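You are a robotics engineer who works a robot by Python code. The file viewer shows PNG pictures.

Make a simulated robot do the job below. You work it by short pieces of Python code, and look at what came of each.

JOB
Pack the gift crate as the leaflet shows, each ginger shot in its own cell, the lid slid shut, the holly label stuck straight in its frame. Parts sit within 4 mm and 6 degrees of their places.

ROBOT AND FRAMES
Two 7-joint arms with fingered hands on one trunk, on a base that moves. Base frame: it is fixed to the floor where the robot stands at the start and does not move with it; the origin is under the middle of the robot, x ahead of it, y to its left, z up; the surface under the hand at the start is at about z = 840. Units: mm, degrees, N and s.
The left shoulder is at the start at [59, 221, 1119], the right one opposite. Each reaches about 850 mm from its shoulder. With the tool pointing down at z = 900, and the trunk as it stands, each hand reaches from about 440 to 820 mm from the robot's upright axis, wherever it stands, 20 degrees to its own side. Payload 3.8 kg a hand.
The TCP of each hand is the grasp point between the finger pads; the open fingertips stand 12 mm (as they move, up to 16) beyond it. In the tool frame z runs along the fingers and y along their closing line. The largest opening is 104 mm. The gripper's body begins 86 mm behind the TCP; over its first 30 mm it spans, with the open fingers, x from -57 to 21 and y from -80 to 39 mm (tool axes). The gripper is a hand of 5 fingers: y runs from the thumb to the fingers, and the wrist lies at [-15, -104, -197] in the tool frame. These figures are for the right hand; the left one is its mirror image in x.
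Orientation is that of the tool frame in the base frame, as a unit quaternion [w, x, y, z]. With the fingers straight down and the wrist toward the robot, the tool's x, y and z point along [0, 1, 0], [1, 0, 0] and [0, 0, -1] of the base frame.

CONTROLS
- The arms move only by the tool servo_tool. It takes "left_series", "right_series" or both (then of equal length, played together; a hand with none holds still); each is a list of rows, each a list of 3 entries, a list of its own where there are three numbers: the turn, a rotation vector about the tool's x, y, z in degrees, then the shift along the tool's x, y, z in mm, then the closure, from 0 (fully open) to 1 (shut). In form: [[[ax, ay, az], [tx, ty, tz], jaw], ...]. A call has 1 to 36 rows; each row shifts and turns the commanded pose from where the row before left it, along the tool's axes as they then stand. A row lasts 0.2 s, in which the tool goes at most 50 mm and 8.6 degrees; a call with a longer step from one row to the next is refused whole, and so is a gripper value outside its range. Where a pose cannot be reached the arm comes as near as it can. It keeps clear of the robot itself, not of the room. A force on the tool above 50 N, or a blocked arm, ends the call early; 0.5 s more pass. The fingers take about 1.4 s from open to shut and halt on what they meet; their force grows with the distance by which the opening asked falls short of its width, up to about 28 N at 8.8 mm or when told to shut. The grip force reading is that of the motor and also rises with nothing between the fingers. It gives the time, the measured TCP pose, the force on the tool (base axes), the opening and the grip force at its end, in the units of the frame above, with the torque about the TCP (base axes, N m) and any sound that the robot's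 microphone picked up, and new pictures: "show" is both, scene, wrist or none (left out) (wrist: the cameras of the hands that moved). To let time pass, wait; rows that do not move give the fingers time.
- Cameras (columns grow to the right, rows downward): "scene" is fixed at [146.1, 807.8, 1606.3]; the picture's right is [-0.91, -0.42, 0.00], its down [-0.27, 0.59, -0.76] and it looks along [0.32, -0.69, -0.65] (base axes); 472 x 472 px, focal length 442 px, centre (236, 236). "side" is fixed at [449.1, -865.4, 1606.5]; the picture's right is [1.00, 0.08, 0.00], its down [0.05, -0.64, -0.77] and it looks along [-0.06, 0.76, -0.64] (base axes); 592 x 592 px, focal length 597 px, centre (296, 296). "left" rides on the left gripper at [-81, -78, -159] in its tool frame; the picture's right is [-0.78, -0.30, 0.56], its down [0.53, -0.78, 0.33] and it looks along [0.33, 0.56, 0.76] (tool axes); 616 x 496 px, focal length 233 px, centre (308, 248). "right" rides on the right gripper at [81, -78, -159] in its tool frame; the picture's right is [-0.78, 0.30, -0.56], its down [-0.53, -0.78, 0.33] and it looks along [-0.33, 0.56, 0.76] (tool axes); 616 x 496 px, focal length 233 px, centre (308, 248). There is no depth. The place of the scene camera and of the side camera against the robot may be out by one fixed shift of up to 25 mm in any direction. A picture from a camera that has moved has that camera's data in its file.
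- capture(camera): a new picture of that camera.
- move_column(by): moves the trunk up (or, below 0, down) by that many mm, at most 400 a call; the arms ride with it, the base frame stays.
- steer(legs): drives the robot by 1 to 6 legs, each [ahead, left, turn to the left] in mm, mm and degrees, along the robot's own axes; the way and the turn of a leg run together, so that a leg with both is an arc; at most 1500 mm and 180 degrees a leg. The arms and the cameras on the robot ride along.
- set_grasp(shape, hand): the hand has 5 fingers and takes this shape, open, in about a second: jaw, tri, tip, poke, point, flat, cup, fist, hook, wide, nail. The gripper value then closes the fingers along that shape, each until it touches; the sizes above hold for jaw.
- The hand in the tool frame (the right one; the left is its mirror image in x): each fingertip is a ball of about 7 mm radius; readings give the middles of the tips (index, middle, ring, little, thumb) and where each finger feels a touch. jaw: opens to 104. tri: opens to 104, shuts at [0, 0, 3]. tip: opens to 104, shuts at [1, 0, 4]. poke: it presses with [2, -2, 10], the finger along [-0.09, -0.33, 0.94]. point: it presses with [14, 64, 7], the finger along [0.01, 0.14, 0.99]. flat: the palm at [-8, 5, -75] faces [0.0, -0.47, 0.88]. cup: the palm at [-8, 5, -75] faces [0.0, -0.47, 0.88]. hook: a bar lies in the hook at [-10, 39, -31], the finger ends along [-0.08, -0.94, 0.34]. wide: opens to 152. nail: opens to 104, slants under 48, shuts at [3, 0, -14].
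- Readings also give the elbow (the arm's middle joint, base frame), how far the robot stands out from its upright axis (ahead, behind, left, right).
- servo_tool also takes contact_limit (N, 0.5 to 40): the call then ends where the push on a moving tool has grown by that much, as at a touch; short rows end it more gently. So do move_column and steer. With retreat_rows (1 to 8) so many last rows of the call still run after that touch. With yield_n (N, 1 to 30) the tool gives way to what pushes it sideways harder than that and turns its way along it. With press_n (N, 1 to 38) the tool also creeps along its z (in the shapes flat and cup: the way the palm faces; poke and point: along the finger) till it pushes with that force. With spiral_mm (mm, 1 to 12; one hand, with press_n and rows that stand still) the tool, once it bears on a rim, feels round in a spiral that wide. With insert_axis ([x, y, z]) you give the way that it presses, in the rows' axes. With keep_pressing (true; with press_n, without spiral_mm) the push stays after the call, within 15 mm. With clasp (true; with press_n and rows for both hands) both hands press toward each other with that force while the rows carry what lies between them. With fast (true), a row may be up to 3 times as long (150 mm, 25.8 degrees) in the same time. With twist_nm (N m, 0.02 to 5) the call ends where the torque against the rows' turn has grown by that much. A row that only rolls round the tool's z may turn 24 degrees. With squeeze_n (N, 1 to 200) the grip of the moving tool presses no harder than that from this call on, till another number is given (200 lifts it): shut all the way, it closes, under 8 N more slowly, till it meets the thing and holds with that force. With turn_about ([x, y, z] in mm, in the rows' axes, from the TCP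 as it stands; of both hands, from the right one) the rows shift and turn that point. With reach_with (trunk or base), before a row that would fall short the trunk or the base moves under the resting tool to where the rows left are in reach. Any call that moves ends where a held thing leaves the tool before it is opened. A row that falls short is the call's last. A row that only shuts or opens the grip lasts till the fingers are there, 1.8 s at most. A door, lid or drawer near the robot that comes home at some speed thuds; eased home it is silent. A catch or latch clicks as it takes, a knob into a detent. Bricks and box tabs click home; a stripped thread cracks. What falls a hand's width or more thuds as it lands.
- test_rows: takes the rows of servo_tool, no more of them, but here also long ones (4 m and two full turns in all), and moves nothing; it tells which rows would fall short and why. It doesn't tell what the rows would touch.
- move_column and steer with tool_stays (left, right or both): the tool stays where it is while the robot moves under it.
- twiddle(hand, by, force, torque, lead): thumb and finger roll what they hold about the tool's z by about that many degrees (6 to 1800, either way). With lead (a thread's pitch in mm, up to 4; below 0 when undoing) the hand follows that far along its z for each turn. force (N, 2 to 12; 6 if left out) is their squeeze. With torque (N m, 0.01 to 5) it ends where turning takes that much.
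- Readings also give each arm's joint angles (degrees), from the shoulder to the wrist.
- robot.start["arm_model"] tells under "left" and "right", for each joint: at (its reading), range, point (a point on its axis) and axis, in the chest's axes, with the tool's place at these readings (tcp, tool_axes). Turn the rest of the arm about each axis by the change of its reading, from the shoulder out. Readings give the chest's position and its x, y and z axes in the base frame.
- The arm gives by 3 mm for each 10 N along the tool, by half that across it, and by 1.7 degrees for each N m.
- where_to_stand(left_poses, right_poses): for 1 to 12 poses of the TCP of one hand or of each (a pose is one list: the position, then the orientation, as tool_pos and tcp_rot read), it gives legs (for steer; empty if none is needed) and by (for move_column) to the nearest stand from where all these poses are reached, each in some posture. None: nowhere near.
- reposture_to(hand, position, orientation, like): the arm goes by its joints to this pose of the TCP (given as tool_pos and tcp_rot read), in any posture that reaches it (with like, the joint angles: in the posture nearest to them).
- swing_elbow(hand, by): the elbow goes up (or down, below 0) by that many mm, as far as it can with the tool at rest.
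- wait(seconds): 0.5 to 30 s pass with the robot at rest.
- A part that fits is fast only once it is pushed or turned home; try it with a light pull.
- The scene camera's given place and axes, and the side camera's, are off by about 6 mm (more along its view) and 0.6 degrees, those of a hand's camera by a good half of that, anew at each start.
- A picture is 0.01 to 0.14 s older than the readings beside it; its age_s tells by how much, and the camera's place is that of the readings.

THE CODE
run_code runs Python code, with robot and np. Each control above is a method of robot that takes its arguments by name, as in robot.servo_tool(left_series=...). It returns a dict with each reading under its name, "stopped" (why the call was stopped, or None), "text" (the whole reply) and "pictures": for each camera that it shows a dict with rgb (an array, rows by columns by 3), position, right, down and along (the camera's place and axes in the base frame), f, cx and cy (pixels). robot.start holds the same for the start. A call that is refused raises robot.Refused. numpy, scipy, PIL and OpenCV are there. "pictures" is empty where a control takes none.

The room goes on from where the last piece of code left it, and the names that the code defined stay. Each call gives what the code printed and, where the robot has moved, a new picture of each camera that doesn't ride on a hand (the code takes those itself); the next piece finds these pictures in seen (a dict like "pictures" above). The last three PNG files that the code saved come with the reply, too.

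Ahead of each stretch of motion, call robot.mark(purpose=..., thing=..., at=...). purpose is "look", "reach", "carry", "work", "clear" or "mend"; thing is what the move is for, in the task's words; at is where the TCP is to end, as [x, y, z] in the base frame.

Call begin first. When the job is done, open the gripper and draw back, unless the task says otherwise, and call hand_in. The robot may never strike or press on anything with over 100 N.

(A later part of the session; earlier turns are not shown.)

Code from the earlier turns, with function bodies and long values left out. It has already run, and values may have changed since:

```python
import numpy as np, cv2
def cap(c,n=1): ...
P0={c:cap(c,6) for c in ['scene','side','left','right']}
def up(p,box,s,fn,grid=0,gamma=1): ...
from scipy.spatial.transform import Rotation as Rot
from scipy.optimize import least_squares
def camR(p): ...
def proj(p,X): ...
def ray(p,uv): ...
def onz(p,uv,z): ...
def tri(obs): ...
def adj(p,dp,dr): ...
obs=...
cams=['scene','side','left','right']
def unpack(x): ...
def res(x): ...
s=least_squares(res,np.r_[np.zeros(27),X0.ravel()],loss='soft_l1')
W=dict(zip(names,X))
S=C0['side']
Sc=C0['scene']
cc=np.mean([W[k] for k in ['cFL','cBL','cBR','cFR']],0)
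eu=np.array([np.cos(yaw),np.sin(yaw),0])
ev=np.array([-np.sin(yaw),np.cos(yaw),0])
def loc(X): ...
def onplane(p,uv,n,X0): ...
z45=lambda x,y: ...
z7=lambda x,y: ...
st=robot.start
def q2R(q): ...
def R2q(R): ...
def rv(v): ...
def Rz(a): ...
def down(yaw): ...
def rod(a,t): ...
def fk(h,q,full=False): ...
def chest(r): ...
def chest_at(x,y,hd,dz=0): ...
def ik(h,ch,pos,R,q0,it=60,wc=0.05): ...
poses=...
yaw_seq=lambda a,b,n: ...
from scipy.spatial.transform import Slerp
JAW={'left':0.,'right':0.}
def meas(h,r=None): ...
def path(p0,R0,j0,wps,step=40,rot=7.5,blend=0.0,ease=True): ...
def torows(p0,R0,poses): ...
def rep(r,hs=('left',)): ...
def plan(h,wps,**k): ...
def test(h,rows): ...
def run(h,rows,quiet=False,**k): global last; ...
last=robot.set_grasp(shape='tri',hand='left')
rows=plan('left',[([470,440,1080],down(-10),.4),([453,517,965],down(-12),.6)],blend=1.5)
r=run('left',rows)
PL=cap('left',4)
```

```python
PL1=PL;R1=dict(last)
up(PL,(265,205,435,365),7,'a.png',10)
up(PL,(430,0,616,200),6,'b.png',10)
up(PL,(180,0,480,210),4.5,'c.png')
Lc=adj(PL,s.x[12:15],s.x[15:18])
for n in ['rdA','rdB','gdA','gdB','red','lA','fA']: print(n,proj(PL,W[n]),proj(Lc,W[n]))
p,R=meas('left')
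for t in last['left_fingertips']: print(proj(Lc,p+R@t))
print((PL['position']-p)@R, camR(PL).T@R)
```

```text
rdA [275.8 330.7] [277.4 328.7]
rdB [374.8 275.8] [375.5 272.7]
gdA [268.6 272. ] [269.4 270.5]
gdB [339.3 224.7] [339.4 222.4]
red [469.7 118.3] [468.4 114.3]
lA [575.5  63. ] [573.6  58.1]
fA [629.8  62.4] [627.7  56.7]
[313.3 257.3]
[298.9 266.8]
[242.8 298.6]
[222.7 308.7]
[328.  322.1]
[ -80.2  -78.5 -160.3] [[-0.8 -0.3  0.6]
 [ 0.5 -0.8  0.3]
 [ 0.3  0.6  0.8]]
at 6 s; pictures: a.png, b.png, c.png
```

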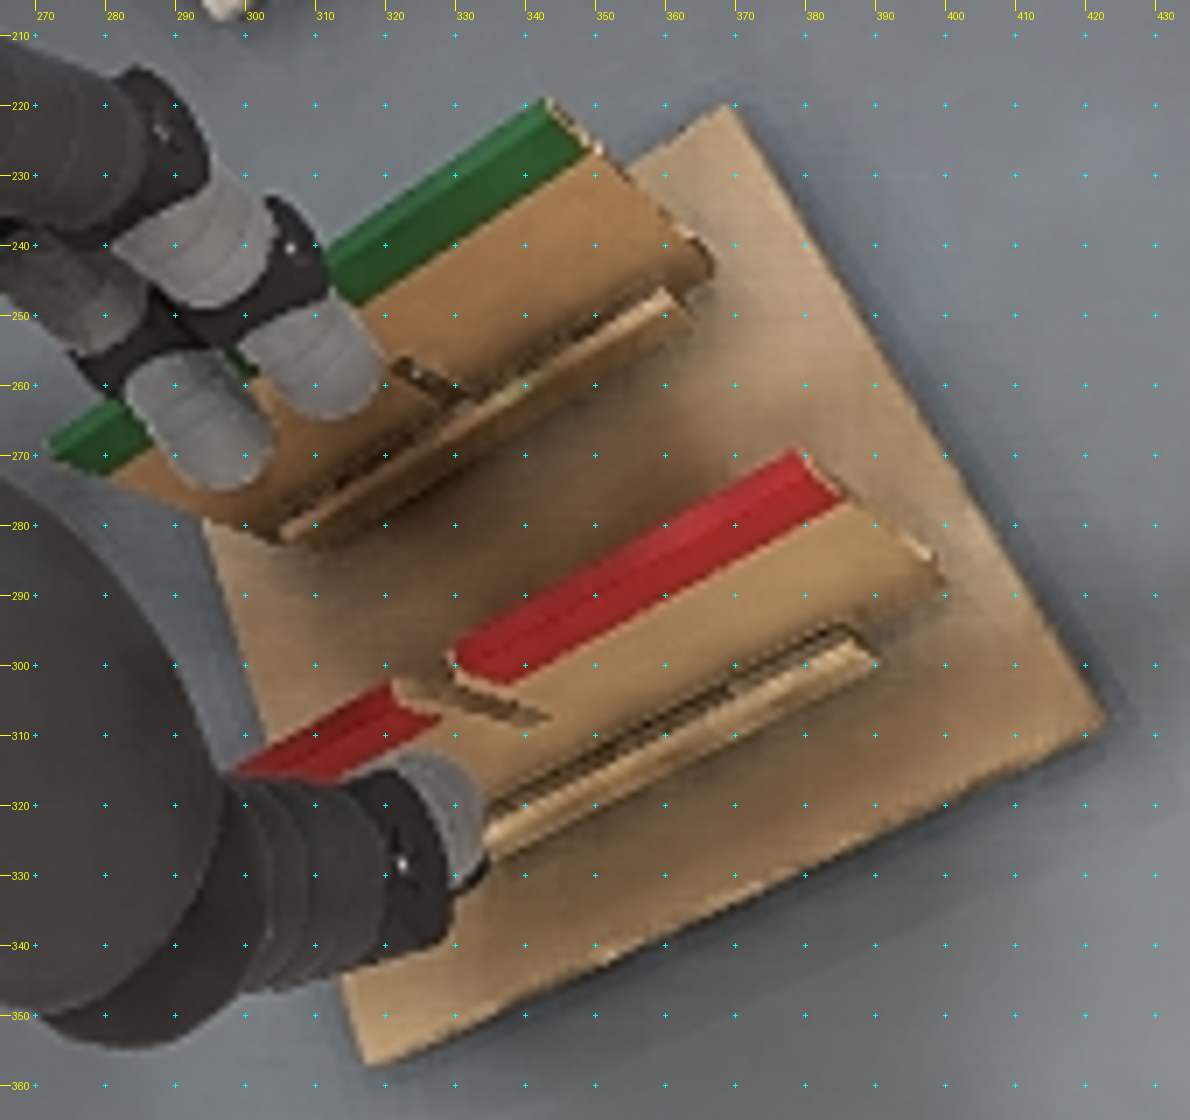

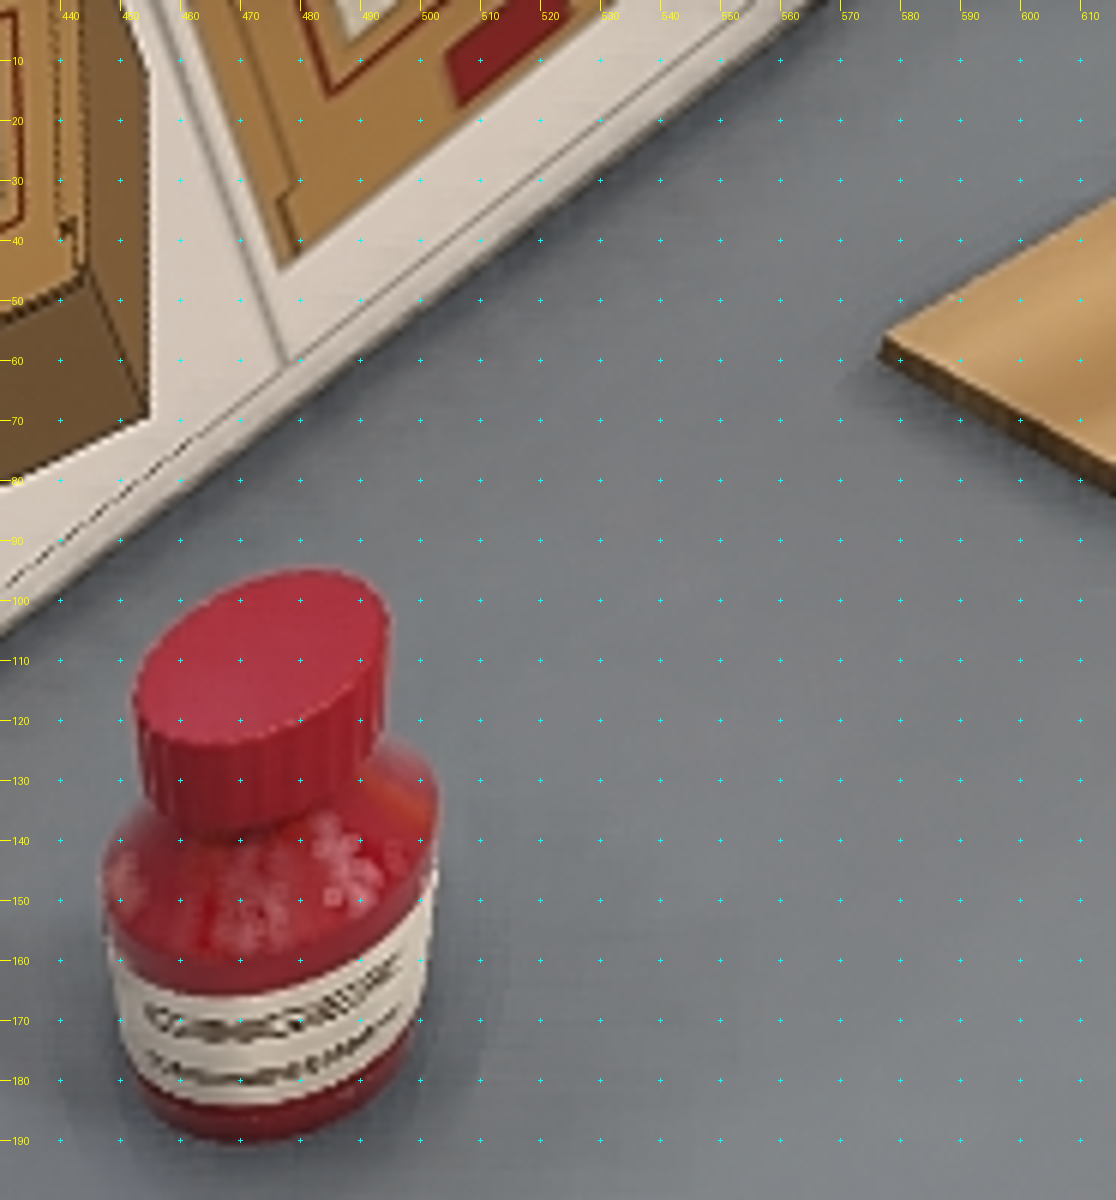

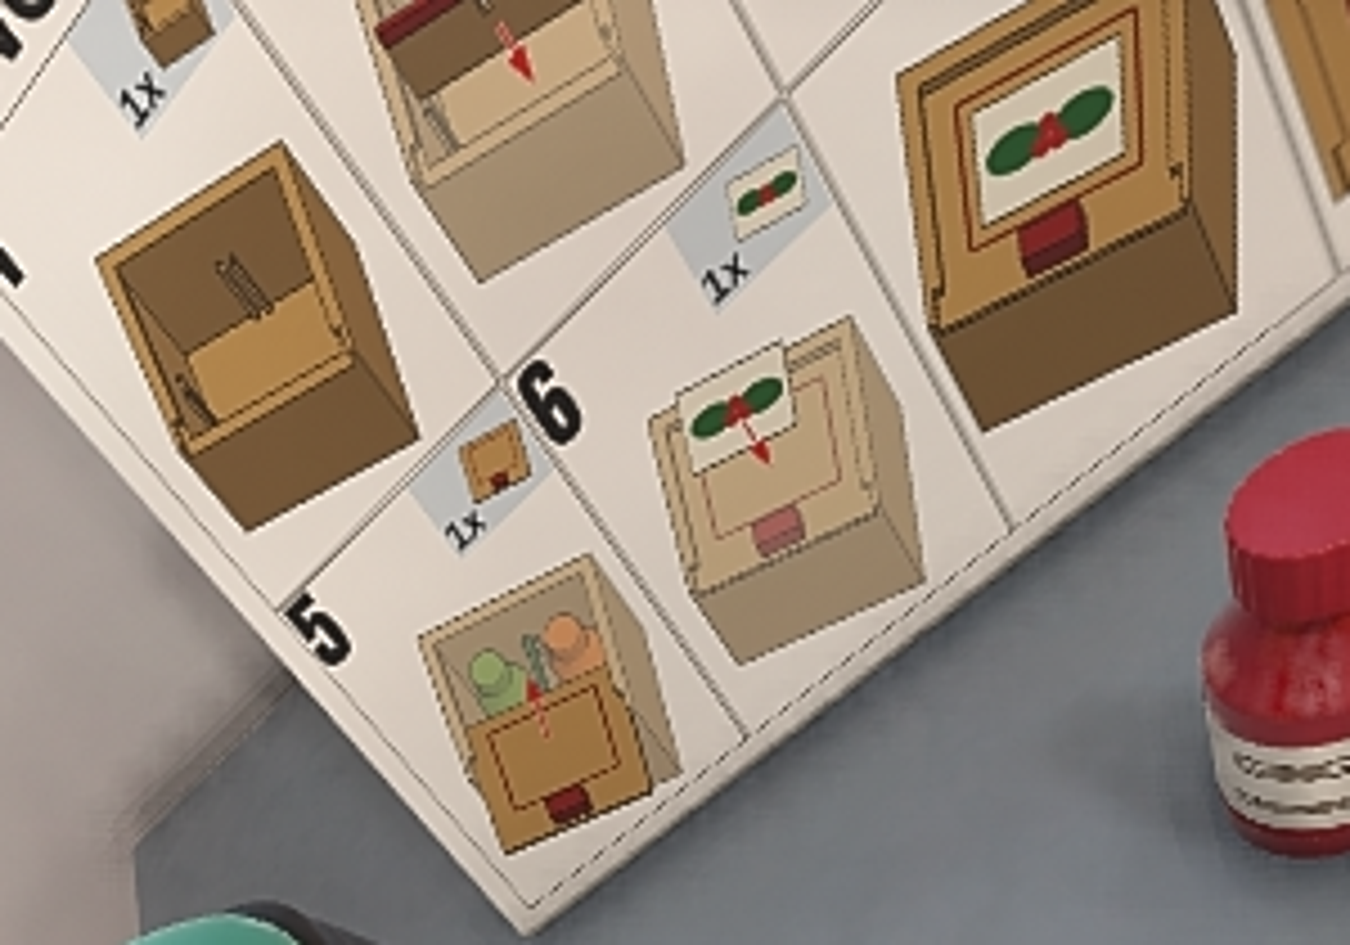

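```python
VIEWS={'scene':('scene',P0['scene']),'side':('side',P0['side']),'left':('left',P0['left']),'right':('right',P0['right']),'L1':('left',PL1)}
del obs['lB']['side']
for n,uv in dict(gdA=(272.3,269.3),gdB=(344,220),rdB=(379.7,270.5),red=(473.7,109.3),lA=(577.5,55.5)).items(): obs[n]['L1']=uv
obs['sFR']=dict(L1=(423.3,307.8),scene=(184,405.8),side=(321,185))
obs['sBR']=dict(L1=(368.6,219.6),side=(371.5,192.5),left=(258.8,423.5))
obs['sFL']=dict(L1=(317,357),scene=(124.8,470.7))
obs['sBL']=dict(scene=(73.7,423.3),side=(382,167),left=(220.3,424.7))
p,R=meas('left',R1);T=R1['left_fingertips']
KNOWN=[('L1',p+R@T[0],(312,257),1.0),('L1',p+R@T[1],(296.5,267.3),1.0),('L1',p+R@T[4],(326.5,321.5),1.5)]
GROUPS=[['lA','lB','lD','fA','fB','fC','fD'],['cFL','cBL','cBR','cFR'],['red','orange','yellow','green'],['rdA','rdB','gdA','gdB'],['sFR','sBR','sFL','sBL']]
def fixcam(kind,p,m):
    return adj(p,(m[:3] if kind in('scene','side') else camR(p)@m[:3]),m[3:6])
def BA(show=True):
    global MOUNT,CV,W
    names=list(obs);vs=list(VIEWS);hv=[v for v in vs if VIEWS[v][0] in('left','right')]
    X0=np.array([tri([(VIEWS[c][1],uv) for c,uv in obs[n].items()]) for n in names]);n0=27+6*len(hv)
    def unpack(x):
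        M={c:x[6*i:6*i+6]+(np.r_[x[24:27],0,0,0] if i<2 else 0) for i,c in enumerate(cams)}
        C={v:fixcam(VIEWS[v][0],VIEWS[v][1],M[VIEWS[v][0]]) for v in vs}
        for i,v in enumerate(hv): C[v]=adj(C[v],x[27+6*i:30+6*i],x[30+6*i:33+6*i])
        return M,C,x[n0:].reshape(-1,3)
    idx={v:[i for i,n in enumerate(names) if v in obs[n]] for v in vs};UV={v:np.array([obs[names[i]][v] for i in idx[v]]) for v in vs}
    def res(x):
        M,C,X=unpack(x);r=[]
        for v in vs:
            if idx[v]: r+=list(((proj(C[v],X[idx[v]])-UV[v])/0.5).ravel())
        for v,Xk,uv,sg in KNOWN: r+=list((proj(C[v],Xk)-uv)/sg)
        for i in range(4):
            r+=list(x[6*i:6*i+3]/(5 if i<2 else 2.5));r+=list(x[6*i+3:6*i+6]/(.4 if i<2 else .3))
        r+=list(x[24:27]/14)
        for i in range(len(hv)): r+=list(x[27+6*i:30+6*i]/0.7);r+=list(x[30+6*i:33+6*i]/0.12)
        for g in GROUPS:
            z=X[[names.index(n) for n in g],2]; r+=list((z-z.mean())/0.3)
        return np.array(r)
    s=least_squares(res,np.r_[np.zeros(n0),X0.ravel()],loss='soft_l1',x_scale='jac')
    MOUNT,CV,X=unpack(s.x);W=dict(zip(names,X))
    if show:
        for c in cams: print(c,MOUNT[c].round(2).tolist())
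        print(s.x[27:n0].reshape(-1,6))
        for n in names: print(n,W[n],{c:(proj(CV[c],W[n])-uv).round(1).tolist() for c,uv in obs[n].items()})
        for v,Xk,uv,sg in KNOWN: print(v,proj(CV[v],Xk)-uv)
BA()
z=W['rdB'][2]
for uv in [(378.5,269),(381,272),(329,298.5),(330.3,301.7),(321,302),(321.7,305.3),(298,315)]: print(uv,onz(CV['L1'],uv,z))
```

```text
scene [8.46, -10.36, -12.05, 0.07, 0.16, -0.07]
side [9.7, -1.06, -7.03, 0.06, -0.12, -0.22]
left [0.66, 1.56, -1.1, -0.17, 0.08, 0.53]
right [0.97, 0.45, 1.8, 0.14, 0.13, -0.05]
[[-0.2 -0.1 -0.  -0.   0.   0. ]
 [ 0.1 -0.1 -0.1  0.   0.  -0. ]
 [ 0.1  0.1  0.   0.  -0.   0. ]]
lA [507.4 174.1 847. ] {'scene': [-0.1, -0.2], 'left': [-0.0, 0.2], 'side': [0.2, -0.3], 'L1': [0.1, -0.0]}
lB [460.9  48.3 847.1] {'scene': [-0.2, -0.1], 'left': [0.0, 0.1]}
lD [398.  214.  847.1] {'scene': [-0.1, 0.1], 'left': [0.3, 0.2], 'side': [0.7, -0.2]}
fA [469.7 165.6 847.1] {'scene': [0.0, 0.1], 'left': [-0.1, -0.0], 'side': [-0.0, 0.2]}
fB [437.7  79.  847.1] {'scene': [0.1, 0.2], 'left': [0.0, -0.1]}
fC [369.8 104.5 847.1] {'scene': [-0.0, 0.2], 'left': [0.1, -0.1]}
fD [401.7 190.9 847.1] {'scene': [0.0, 0.1], 'left': [0.0, -0.0]}
knob [473.3 114.8 862.7] {'scene': [0.4, -0.1], 'left': [-0.5, -0.2], 'side': [-0.3, 0.2]}
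cFL [ 396.3 -317.7  964.6] {'side': [0.5, -1.0], 'right': [0.2, 0.4], 'scene': [0.5, -0.1]}
cBL [ 523.  -334.3  964.7] {'side': [0.0, -0.1], 'right': [0.0, 0.3], 'scene': [-0.4, 0.0]}
cBR [ 505.3 -476.7  964.7] {'side': [-0.2, 0.1], 'right': [-0.1, -0.1], 'scene': [-0.5, -0.1]}
cFR [ 378.  -459.8  964.7] {'side': [-0.1, 0.2], 'right': [-0.1, -0.3], 'scene': [0.1, 0.1]}
red [486.2 322.2 936.7] {'scene': [0.3, -0.2], 'side': [0.0, -0.3], 'left': [-0.0, -0.4], 'L1': [0.1, 0.2]}
orange [ 624.1 -194.1  936.6] {'side': [-0.1, -1.2], 'left': [0.1, -0.4], 'right': [-0.0, 0.1]}
yellow [ 670.5 -311.2  936.7] {'side': [-0.1, 0.3], 'left': [-0.1, 0.2], 'right': [0.3, -0.2]}
green [ 589.  -405.2  936.7] {'side': [-0.0, 0.1], 'right': [-0.0, -0.1]}
hole [ 513.2 -172.9  895.1] {'side': [0.6, 0.2], 'left': [0.1, 0.3], 'right': [-0.1, -0.1]}
rdA [467.1 587.6 919.6] {'scene': [-0.0, -0.1], 'side': [-0.1, -0.3], 'left': [0.0, 0.0]}
rdB [441.8 468.9 919.7] {'scene': [-0.8, 0.0], 'side': [-0.1, 0.4], 'left': [0.1, 0.3], 'L1': [0.0, -0.0]}
gdA [534.3 564.9 919.6] {'scene': [0.2, 0.1], 'side': [0.1, -0.1], 'left': [-0.2, 0.2], 'L1': [-0.1, -0.3]}
gdB [511.5 461.4 919.7] {'scene': [0.3, 0.2], 'side': [-0.1, 0.4], 'left': [0.8, -0.1], 'L1': [-0.5, -0.1]}
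labA [ 188.5 -451.6  919.6] {'scene': [-0.1, 0.0], 'side': [-0.0, -0.0]}
labB [ 172.2 -526.3  919.1] {'scene': [0.1, -0.0], 'side': [0.0, 0.0]}
labC [ 133.3 -439.6  918.9] {'scene': [-0.0, 0.0], 'side': [-0.0, -0.0]}
sFR [409.7 466.3 847.9] {'L1': [-0.2, 0.0], 'scene': [0.0, -0.3], 'side': [-0.4, 0.1]}
sBR [536.7 439.  847.9] {'L1': [0.1, 0.1], 'side': [-0.2, 0.3], 'left': [-1.0, -0.3]}
sFL [440.2 603.4 847.9] {'L1': [0.2, 0.1], 'scene': [-0.3, -0.1]}
sBL [566.7 576.2 847.9] {'scene': [0.1, 0.1], 'side': [0.1, -0.1], 'left': [-0.1, -0.1]}
L1 [-0.2  0.2]
L1 [ 0.9 -0.7]
L1 [-0.3  0.4]
(378.5, 269) [443.6 468.8 919.7]
(381, 272) [439.9 469.  919.7]
(329, 298.5) [454.4 523.9 919.7]
(330.3, 301.7) [450.9 524.5 919.7]
(321, 302) [457.3 533.  919.7]
(321.7, 305.3) [454.1 534.2 919.7]
(298, 315) [463.8 562.4 919.7]
at 6 s; pictures: none, as the robot has not moved
```

```python
Rg=down(-12);cen=np.array([454.3,528.3,0]);g=cen-17*Rg[:,0]+[0,0,913]
robot.mark(purpose='reach',thing='red divider',at=g.tolist())
r=run('left',plan('left',[(g,Rg,.75)],step=18));print(g)
```

```text
t 7.7 stopped None {}
left [451.7 510.7 914.7] yaw -12.1 z [  -0.2   -0.4 -100. ] F [-0.2, -0.6, -0.5] M [0.0, -0.01, -0.01] w 24.8 g 0.0 q [ 39.  98. -53.  95. 109. -36. -22.] el [43.7, 515.3, 1216.3]
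[450.8 511.7 913. ]
at 8 s; pictures: scene, side
```

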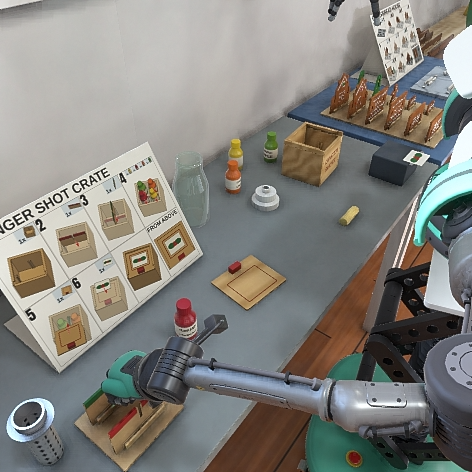

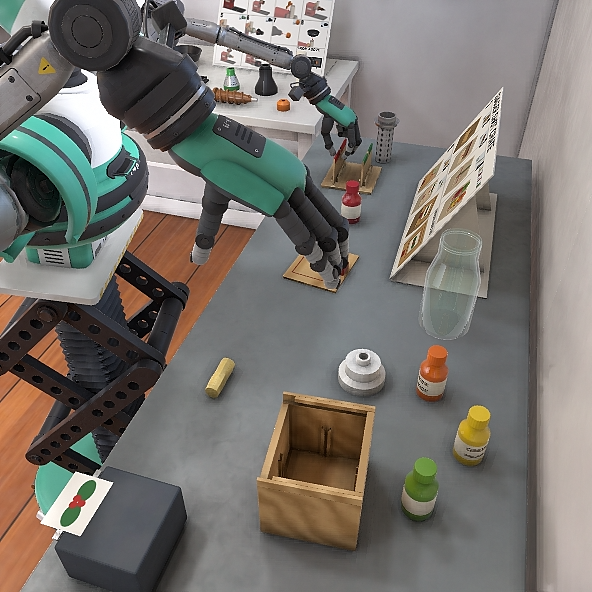

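```python
Z=[0,0,0]
def hcam(h,n=3):
    p=cap(h,n);return fixcam(h,p,MOUNT[h]),p
r=run('left',[[Z,[0,0,1.5],.85],[Z,Z,1.0],[Z,Z,1.0]],squeeze_n=18)
print(r['left_fingertips'],[ (k,r[k]) for k in r if 'touch' in k])
c,PL2=hcam('left');R2=dict(last);up(c,(230,190,430,370),6,'a.png',10)
print(proj(c,W['rdB']),proj(c,W['gdB']),proj(c,W['sFR']))
```

```text
t 9.8 stopped None {}
left [451.7 510.9 913.9] yaw -12.1 z [   0.1   -0.4 -100. ] F [0.7, 0.3, 0.1] M [-0.02, -0.05, 0.03] w 0.0 g 17.8 q [ 39.  98. -53.  95. 109. -35. -22.] el [43.7, 515.3, 1216.3]
[[-9.3, 4.9, 4.0], [8.1, 5.0, 3.2], [25.1, -7.0, -61.6], [35.5, -8.8, -66.3], [-1.8, -7.8, 2.3]] [('left_touch', [[-9.9, 0.0, 3.7], [7.5, 1.6, 2.6], None, None, [-1.0, -3.0, 2.0]])]
[352.  260.7] [314.2 203.5] [408.2 306.4]
at 10 s; pictures: scene, side, a.png
```

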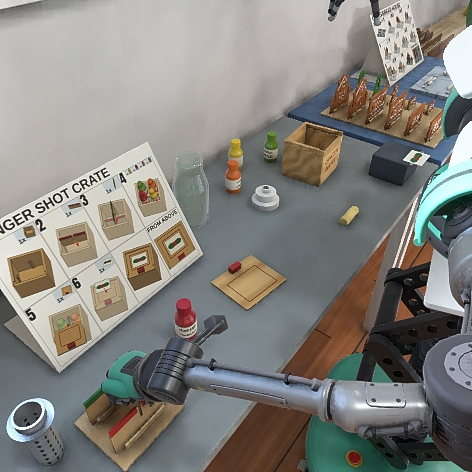

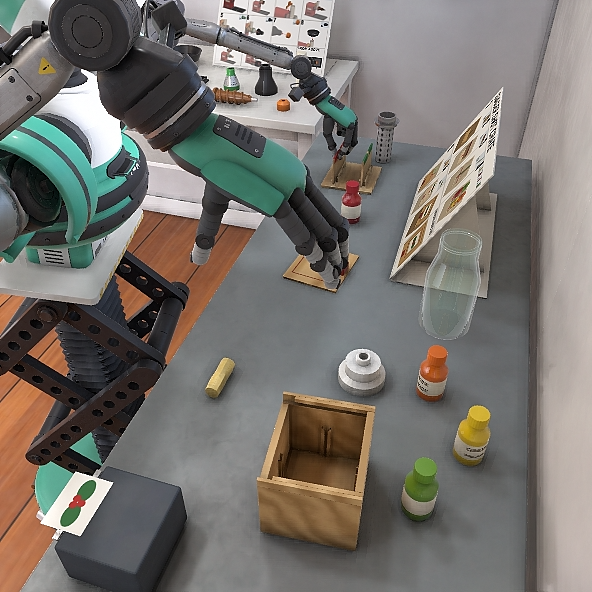

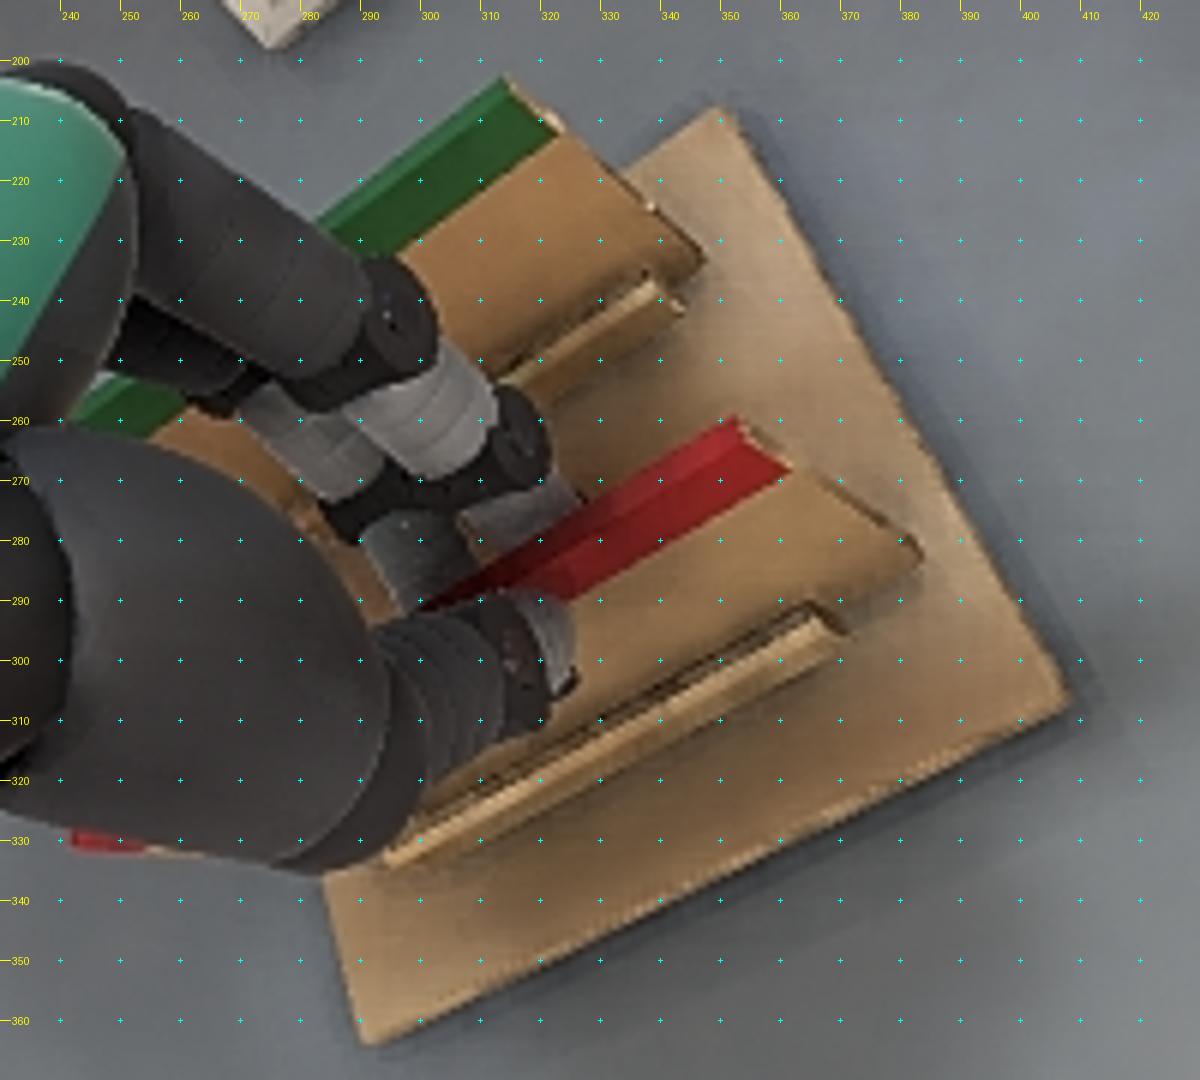

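```python
c1,Rc1=chest(last)
def chest_at(x,y,hd,dz=0):
    b0=np.array([3.4,.8,0]);return Rz(hd)@(c1-b0)+[x,y,dz],Rz(hd)@Rc1
poses2=[('gd pick',[523,513,913],-12.6),('gd hov',[523,513,960],-12.6),('rd put',[449,-413,913],-7.5),('rd hov',[449,-413,1050],-7.5),('gd put',[451,-396,913],-97.5),
('red',[486,322,930],-7),('lid',[473,115,858],-20),('yellow',[672,-310,930],-50),('green',[590,-404,930],-50),('cell',[475,-432,935],-55),('cell',[475,-432,935],-7)]
for b in [(-10,-80,-30),(-15,-110,-27),(-5,-70,-35)]:
    print(b)
    for n,p,y in poses2:
        q2,e,m,el=ik('left',chest_at(*b),p,down(y),st['left_joint angles']);print('  ',n,q2.round(),round(e,1),round(m),el.round())
o=robot.where_to_stand(left_poses=[list(p)+R2q(down(y)) for n,p,y in poses2]);print(o['text'])
```

```text
(-10, -80, -30)
   gd pick [-23.  48.  79.  68.  66. -82. -48.] 0.0 33 [ 183.  339. 1038.]
   gd hov [-25.  51.  83.  70.  67. -87. -45.] 0.0 28 [ 186.  348. 1054.]
   rd put [ 82.   4. -87.  73.  40. -90.  93.] 0.0 25 [ 373.  -57. 1128.]
   rd hov [107.   4. -96.  75.  66. -90.  93.] 0.0 25 [ 375.  -56. 1251.]
   gd put [ 68.  17. -63.  74.  72. -64. -21.] 0.0 40 [ 387.   20. 1074.]
   red [-29.  26.  70. 119.  57. -84. -12.] 0.0 25 [ 94. 294. 981.]
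   lid [-28.  21.  36. 135.  36. -74.   1.] 0.0 9 [ 81. 262. 957.]
   yellow [ 72.  19. -52.  52.  53. -61.   3.] 0.0 42 [ 400.   26. 1100.]
   green [ 75.  10. -63.  54.  49. -61.  20.] 0.0 33 [ 385.  -21. 1107.]
   cell [ 74.  12. -71.  75.  46. -67.  35.] 0.0 35 [ 386.  -13. 1099.]
   cell [ 85.  -0. -85.  63.  41. -87.  88.] 0.0 23 [ 363.  -75. 1142.]
(-15, -110, -27)
   gd pick [-17.  56.  73.  56.  67. -80. -53.] 0.0 35 [ 191.  323. 1061.]
   gd hov [-20.  59.  77.  59.  67. -85. -50.] 0.0 30 [ 194.  330. 1076.]
   rd put [ 82.   6. -88.  78.  40. -90.  92.] 0.0 25 [ 371.  -56. 1127.]
   rd hov [108.   6. -96.  79.  66. -89.  93.] 0.0 26 [ 373.  -56. 1255.]
   gd put [ 67.  19. -63.  77.  74. -65. -23.] 0.0 42 [ 377.   16. 1072.]
   red [-27.  31.  67. 113.  58. -82. -14.] 0.0 31 [ 93. 282. 989.]
   lid [-26.  24.  37. 131.  40. -74.  -2.] 0.0 13 [ 75. 246. 961.]
   yellow [ 72.  19. -52.  52.  54. -61.   0.] 0.0 42 [ 388.   16. 1100.]
   green [ 75.  11. -63.  57.  50. -61.  18.] 0.0 34 [ 378.  -26. 1104.]
   cell [ 74.  14. -71.  78.  46. -67.  34.] 0.0 37 [ 378.  -14. 1095.]
   cell [ 85.   2. -86.  69.  42. -87.  88.] 0.0 25 [ 364.  -75. 1142.]
(-5, -70, -35)
   gd pick [-27.  43.  88.  71.  65. -84. -49.] 0.0 31 [ 191.  333. 1030.]
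   gd hov [-30.  46.  92.  73.  66. -89. -46.] 0.0 26 [ 195.  342. 1046.]
   rd put [ 82.   9. -87.  77.  41. -91.  96.] 0.0 24 [ 393.  -59. 1130.]
   rd hov [109.   9. -98.  78.  67. -91.  96.] 0.0 24 [ 394.  -59. 1257.]
   gd put [ 65.  23. -60.  79.  70. -64. -17.] 0.0 46 [ 406.   24. 1068.]
   red [-31.  20.  77. 122.  57. -85. -14.] 0.0 22 [ 99. 282. 976.]
   lid [-31.  13.  42. 138.  36. -75.  -2.] 0.0 6 [ 77. 245. 954.]
   yellow [ 69.  27. -50.  61.  51. -63.   8.] 0.0 50 [ 419.   41. 1089.]
   green [ 72.  17. -60.  61.  45. -64.  24.] 0.0 40 [ 406.  -13. 1096.]
   cell [ 73.  17. -69.  79.  44. -69.  38.] 0.0 40 [ 405.  -12. 1093.]
   cell [ 85.   5. -86.  68.  42. -89.  91.] 0.0 26 [ 385.  -75. 1143.]
legs: [[-75.0, 0.0, 0.0], [0.0, 0.0, -60.0]]
by: -100.0
at 10 s; pictures: scene, side
```

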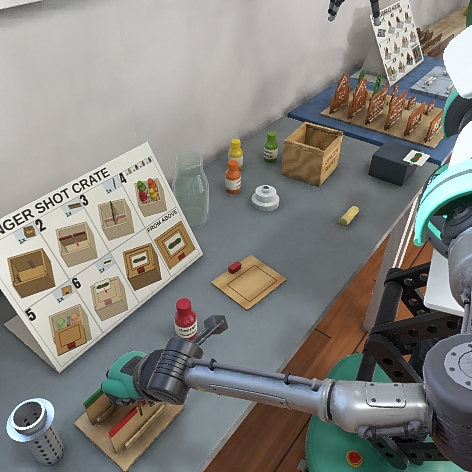

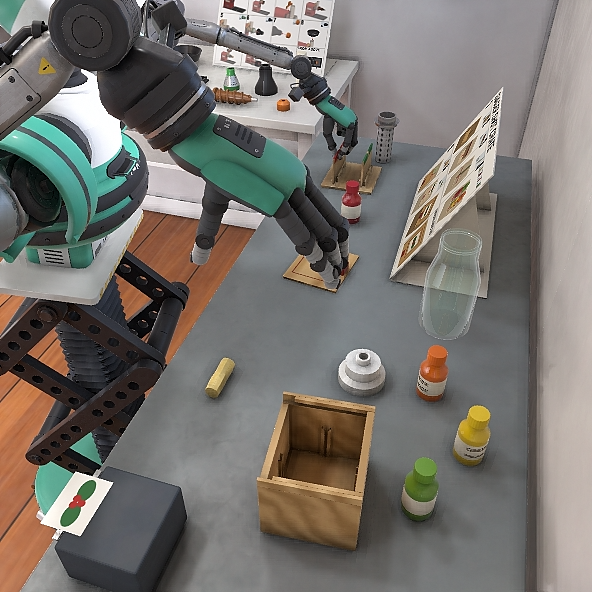

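```python
robot.mark(purpose='carry',thing='red divider',at=[449,-413,1060])
p,R=meas('left')
rows=plan('left',[(p+[0,0,75],R,1),([440,400,1065],down(-5),1),([470,120,1065],down(14),1),([545,-40,1065],down(21.5),1)],blend=1.0)
test('left',rows)
r=run('left',rows);print(r['left_touch'])
if r['stopped'] is None:
    last=robot.steer(legs=[[-2,-113,-29]]);rep(last,('left','right'));print(last['robot x, y, heading'])
c,PL3=hcam('left');R3=dict(last);up(c,None,2,'a.png',20)
```

```text
every row is in reach
left fingertips at the last pose, as now bent (base frame): [[551.0, -49.0, 1058.0], [545.0, -32.0, 1059.0], [527.0, -21.0, 1125.0], [522.0, -11.0, 1130.0], [536.0, -45.0, 1060.0]]
t 13.9 stopped None {}
left [ 545.3  -42.9 1061.1] yaw 20.9 z [   0.2    0.6 -100. ] F [0.6, 0.3, -0.3] M [0.0, 0.02, -0.01] w 0.0 g 18.0 q [  93.    8.  -77.   84.   48. -103.   87.] el [329.7, 234.8, 1193.7]
[[-8.0, 0.7, 3.9], [8.2, -0.1, 3.3], None, None, [0.5, -3.8, 2.9]]
t 15.8 stopped None {}
left [ 427.3 -407.8 1062.1] yaw -7.5 z [   0.3    0.3 -100. ] F [0.8, 0.2, -0.7] M [-0.01, 0.04, 0.0] w 0.3 g 18.3 q [  93.    8.  -77.   84.   48. -104.   88.] el [372.2, -65.6, 1189.6]
right [ 107.8 -687.1 1280.7] yaw -28.9 z [  -0.4   -0.  -100. ] F [-0.1, -0.1, 0.4] M [0.0, 0.0, 0.01] w 103.6 g 0.1 q [ 26. 105.  16.  99. 105. -88.  13.] el [-243.9, -561.5, 1288.6]
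[-29.3, -113.9, -28.8]
at 16 s; pictures: scene, side, a.png
```

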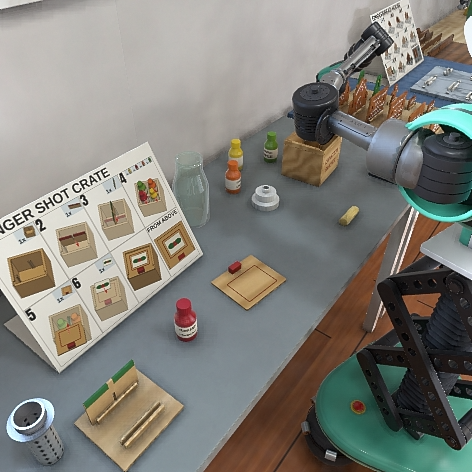

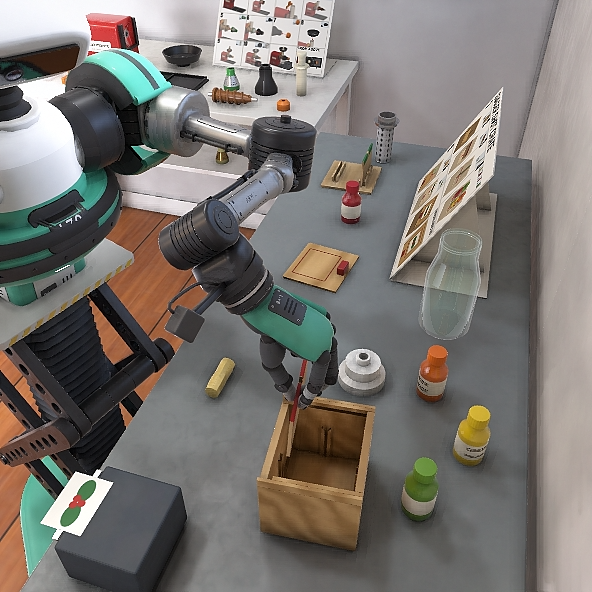

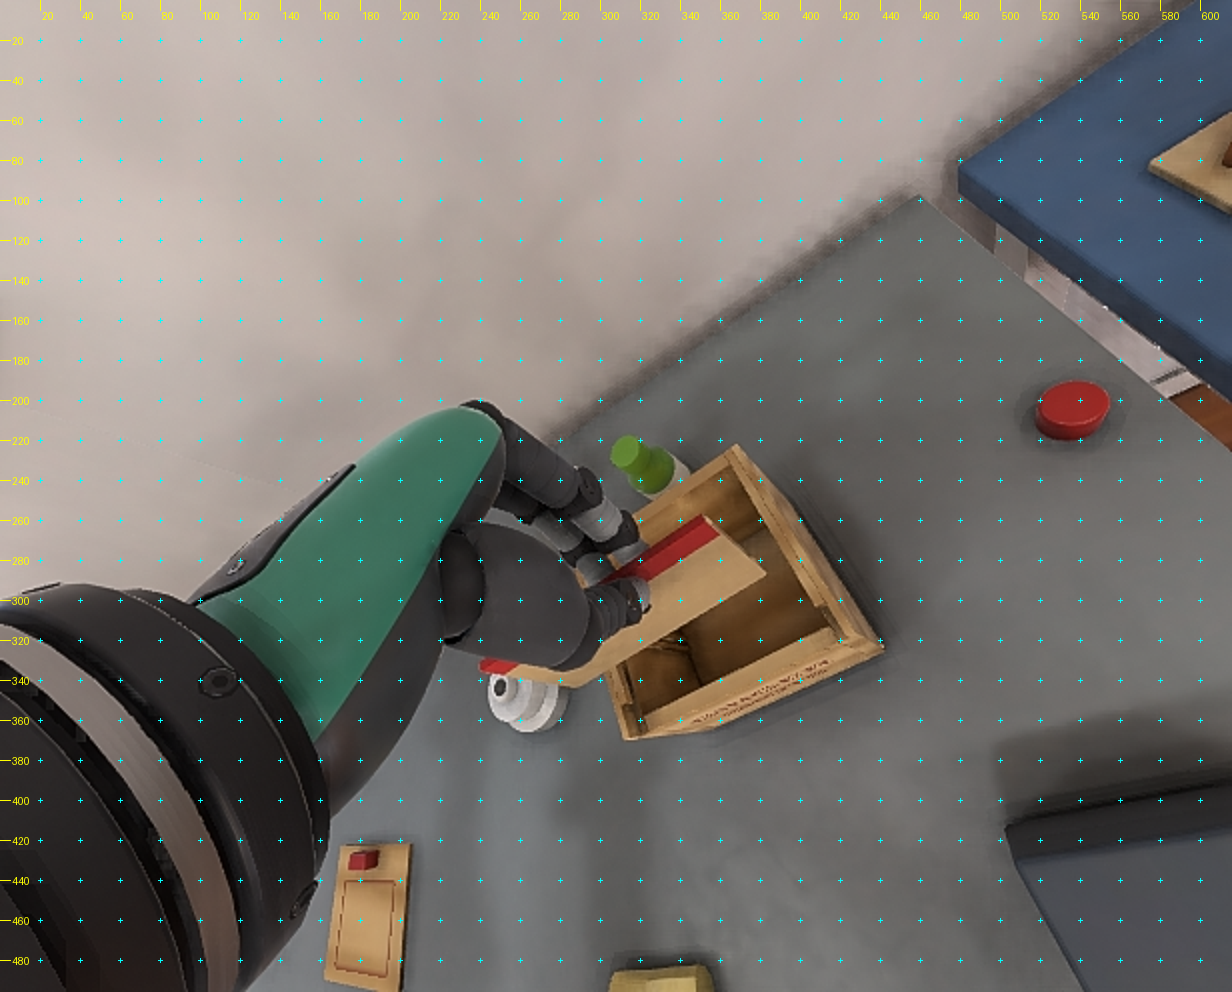

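```python
PS3=cap('side',4)
up(PL3,(230,210,450,380),5.5,'a.png',10)
up(PS3,(250,330,390,510),7,'b.png',10)
for n in ['cFL','cBR','cFR','green','hole','knob','lA','lB','lD','fA','fB','fC','fD']: print(n,proj(c,W[n]))
up(PL3,(150,405,240,496),10,'c.png',10)
```

```text
cFL [311.4 372.6]
cBR [367.9 222.2]
cFR [427.3 318. ]
green [311.8 226. ]
hole [249.4 344.4]
knob [178.3 431.9]
lA [169.4 424.1]
lB [204.  423.1]
lD [161.1 490.7]
fA [172.2 441.5]
fB [196.6 442.3]
fC [192.8 489.3]
fD [167.1 484.5]
at 16 s; pictures: a.png, b.png, c.png
```

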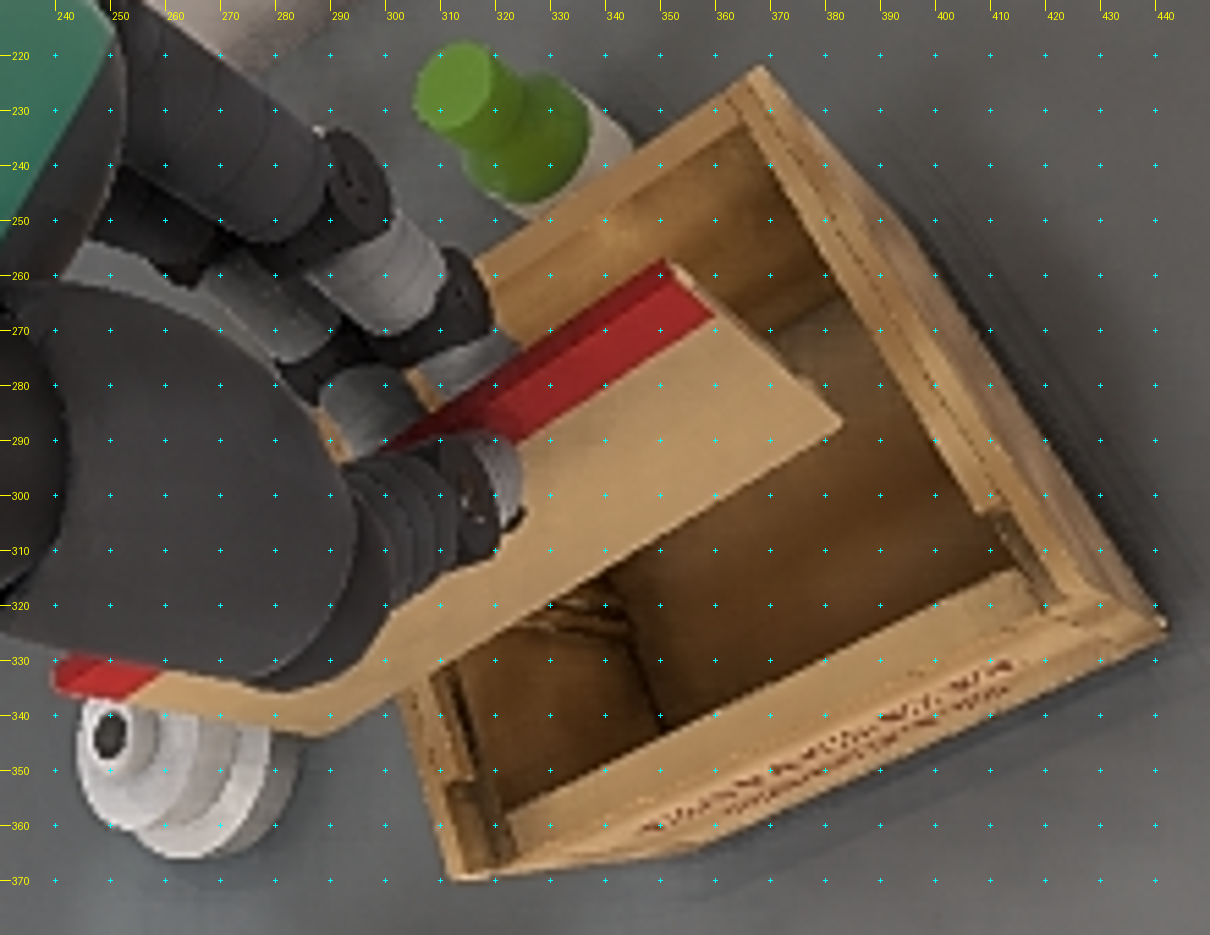

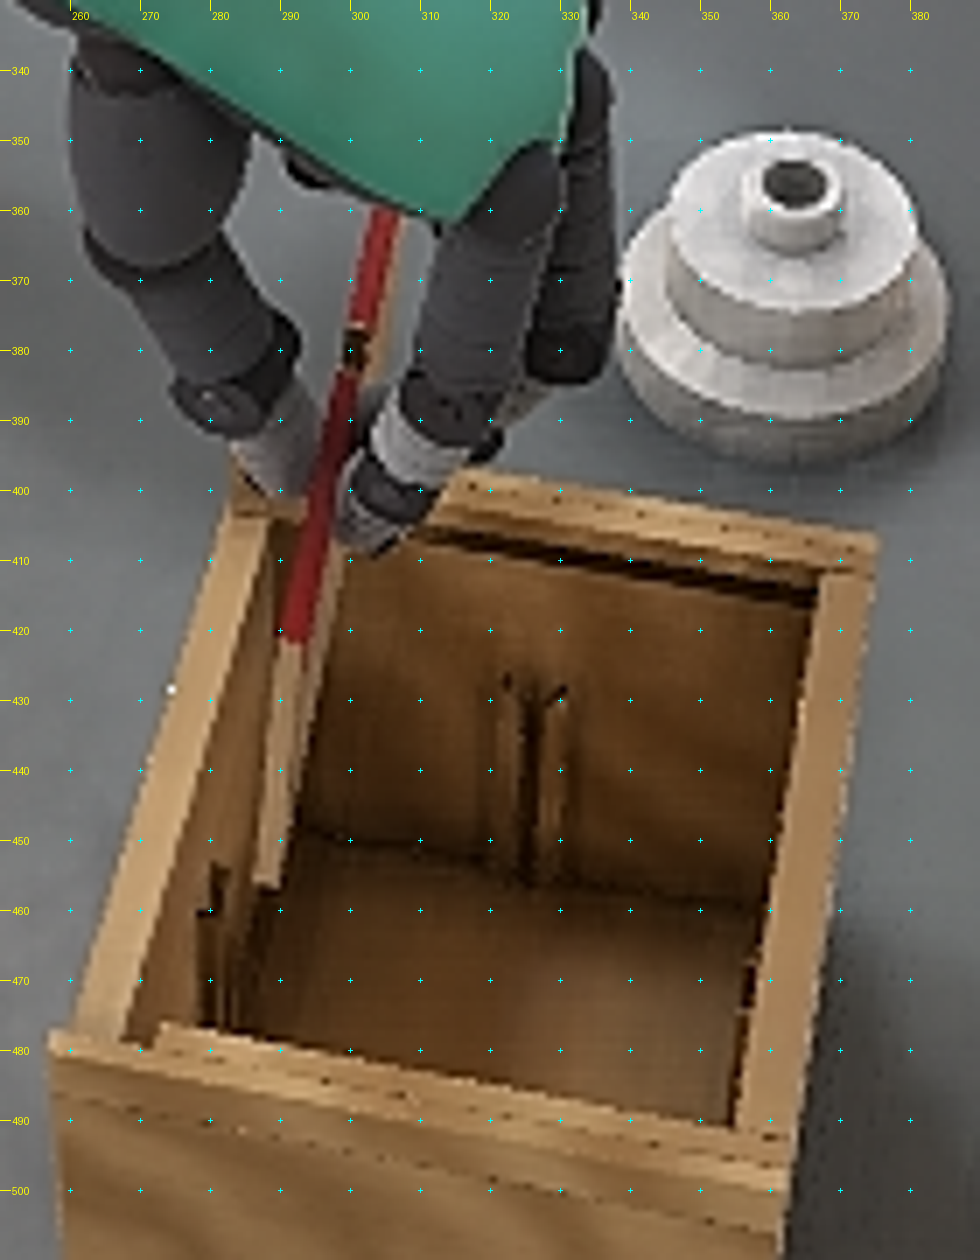

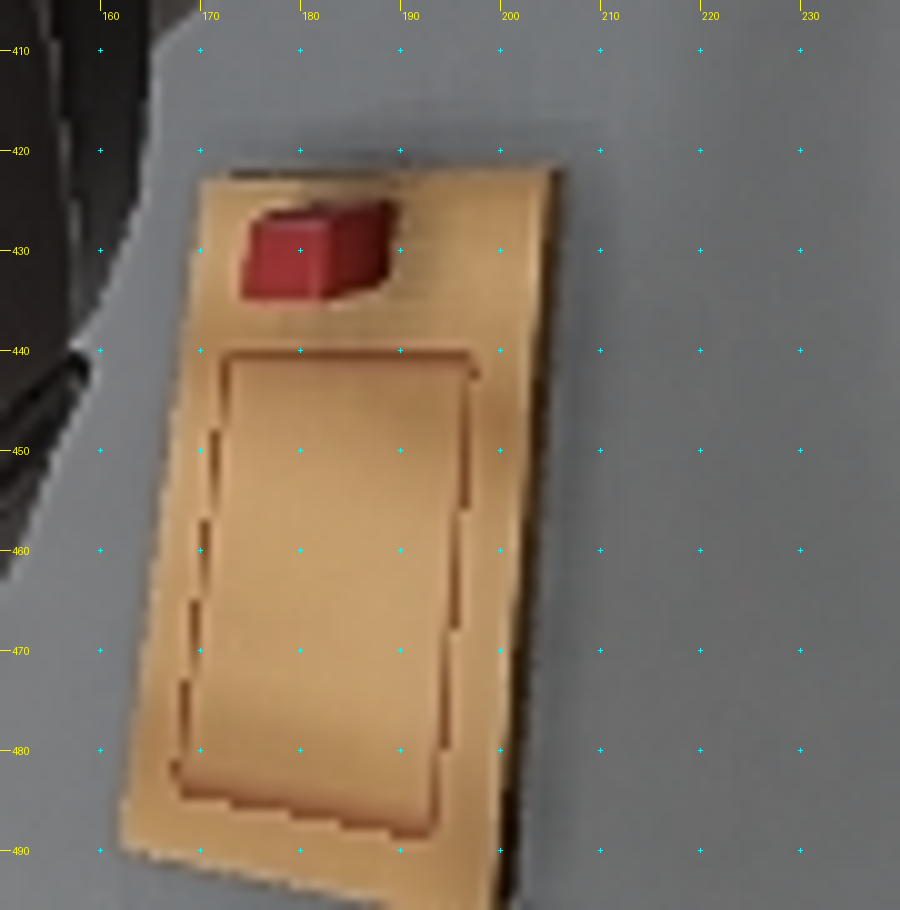

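```python
VIEWS['L3']=('left',PL3);VIEWS['L2']=('left',PL2)
for n,uv in dict(cBR=(367.7,221.7),cFL=(311.5,370),cFR=(427,318),green=(312.5,226),hole=(249.8,343.8),knob=(178.5,430.8),lA=(170,422.7),lB=(204.8,421.8),lD=(161.8,489.7),fA=(172.6,440.5),fB=(197,440.7),fC=(193.3,488.3),fD=(167.6,484)).items(): obs[n]['L3']=uv
obs['hole']['side']=(363.4,356.3)
for n,uv in dict(gdB=(314.3,203.7),sFR=(408.5,306.7),sBR=(350,207.6),sFL=(290.7,364.3)).items(): obs[n]['L2']=uv
obs['cFL']['side']=(283.2,391.8);obs['cFR']['side']=(257,477.6)
obs['cBRi']=dict(L3=(365.3,232.8),side=(354.8,491),right=(257.5,277.5))
obs['lipRi']=dict(L3=(407.5,303.2),side=(272.8,476),right=(225.7,326))
obs['lipLi']=dict(L3=(315.5,352),side=(295,399.5),right=(156.3,280))
obs['cFRb']=dict(L3=(442.3,324),side=(260.4,531.6),right=(207,341))
obs['cFLb']=dict(L3=(356,365),scene=(319,186.5))
GROUPS[1]=['cFL','cBL','cBR','cFR','cBRi','lipRi','lipLi'];GROUPS.append(['cFRb','cFLb'])
BA(False)
for c_ in cams: print(c_,MOUNT[c_].round(2).tolist())
def setcrate():
    global cc,eu,ev,cyaw
    cc=np.mean([W[k] for k in ['cFL','cBL','cBR','cFR']],0)
    u=(W['cBL']-W['cFL']+W['cBR']-W['cFR']);v=(W['cFL']-W['cFR']+W['cBL']-W['cBR'])
    cyaw=(np.degrees(np.arctan2(u[1],u[0]))+np.degrees(np.arctan2(-v[0],v[1])))/2
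    eu=Rz(cyaw)[:,0];ev=Rz(cyaw)[:,1];print(cc,cyaw,np.linalg.norm(u)/2,np.linalg.norm(v)/2)
setcrate()
def glob(u,v,z): return np.array([cc[0],cc[1],0])+u*eu+v*ev+[0,0,z]
for n in GROUPS[1]+GROUPS[-1]: print(n,loc(W[n]),{c:(proj(CV[c],W[n])-uv).round(1).tolist() for c,uv in obs[n].items()})
S=CV['side'];L3=CV['L3']
# held divider
Ld,Hd,Td=121.4,72,3.6
p3,Rt3=meas('left',R3)
dobs=[(L3,(-1,1,0),(350.7,256.7)),(L3,(-1,-1,0),(353,260)),(L3,(-1,-1,1),(383.5,286.5)),(L3,(1,-1,0),(240,335.8)),(L3,(1,-1,1),(288,344)),
(S,(-1,-1,0),(289.2,421.3)),(S,(-1,1,0),(293.7,421.8)),(S,(-1,-1,1),(286,456.3)),(S,(-1,1,1),(290,456.7)),(S,(0,0,0),(300.5,380))]
def fitheld(dobs,p3,Rt3,x0,dims,free=(0,0,0)):
    def f(x):
        Rd=Rt3@rv(x[3:6]);o=p3+Rt3@x[:3];D=np.array(dims)+x[6:9]
        return np.r_[np.concatenate([proj(c,o+Rd@(np.array(k)*D*[.5,.5,1]))-uv for c,k,uv in dobs]),x[6:9]/(np.array(free)+1e-3)*.5]
    s=least_squares(f,np.r_[x0,0,0,0],loss='soft_l1',f_scale=.7);print('pose',s.x[:6],'dims',np.array(dims)+s.x[6:],'res',s.fun[:-3].round(1));return s.x
xd=fitheld(dobs,p3,Rt3,[17,0,-6,0,0,0],(Ld,Td,Hd),(2,1,3))
```

```text
scene [8.1, -11.84, -11.42, -0.0, 0.08, -0.11]
side [10.91, -1.55, -8.82, 0.13, -0.14, -0.32]
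left [0.56, 1.33, -1.61, -0.19, 0.03, 0.47]
right [1.47, 0.59, 3.77, 0.27, 0.09, -0.11]
[ 451.9 -397.1  963.7] -7.455079877267442 128.12938234199837 143.00005628047847
cFL [-63.6  71.4 963.6] {'side': [1.0, -0.7], 'right': [0.2, 0.0], 'scene': [0.3, -0.1], 'L3': [0.3, 0.3]}
cBL [ 63.5  71.6 963.7] {'side': [0.1, 0.2], 'right': [-0.3, 0.3], 'scene': [-0.4, 0.0]}
cBR [ 64.7 -71.8 963.7] {'side': [0.0, 0.3], 'right': [-0.3, -0.1], 'scene': [-0.6, -0.1], 'L3': [0.1, 0.2]}
cFR [-64.5 -71.2 963.7] {'side': [-0.5, 1.0], 'right': [-1.1, 0.1], 'scene': [0.2, 0.2], 'L3': [-0.4, -0.4]}
cBRi [ 53.8 -62.1 963.5] {'L3': [-0.2, -0.3], 'side': [-0.3, -0.1], 'right': [0.1, 0.1]}
lipRi [-45.6 -63.  963.6] {'L3': [0.8, 0.5], 'side': [0.5, -0.2], 'right': [0.2, -0.5]}
lipLi [-46.6  60.4 963.5] {'L3': [-1.0, -0.2], 'side': [-0.6, -0.4], 'right': [0.6, 0.3]}
cFRb [-62.4 -73.1 843.2] {'L3': [0.4, 0.4], 'side': [0.8, -0.1], 'right': [0.2, -0.0]}
cFLb [-64.8  68.5 843.2] {'L3': [-0.1, -0.1], 'scene': [0.3, 0.1]}
pose [15.9 -3.  -8.8  4.3  1.7 -3. ] dims [121.1   3.8  69.4] res [ 0.7 -0.2  0.5  0.3  0.4  0.1 -0.2  0.1  0.5 -0.1  1.2 -0.3  0.1 -0.2  0.8 -0.5 -0.1 -0.3  0.4 -0.4]
at 16 s; pictures: none, as the robot has not moved
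```

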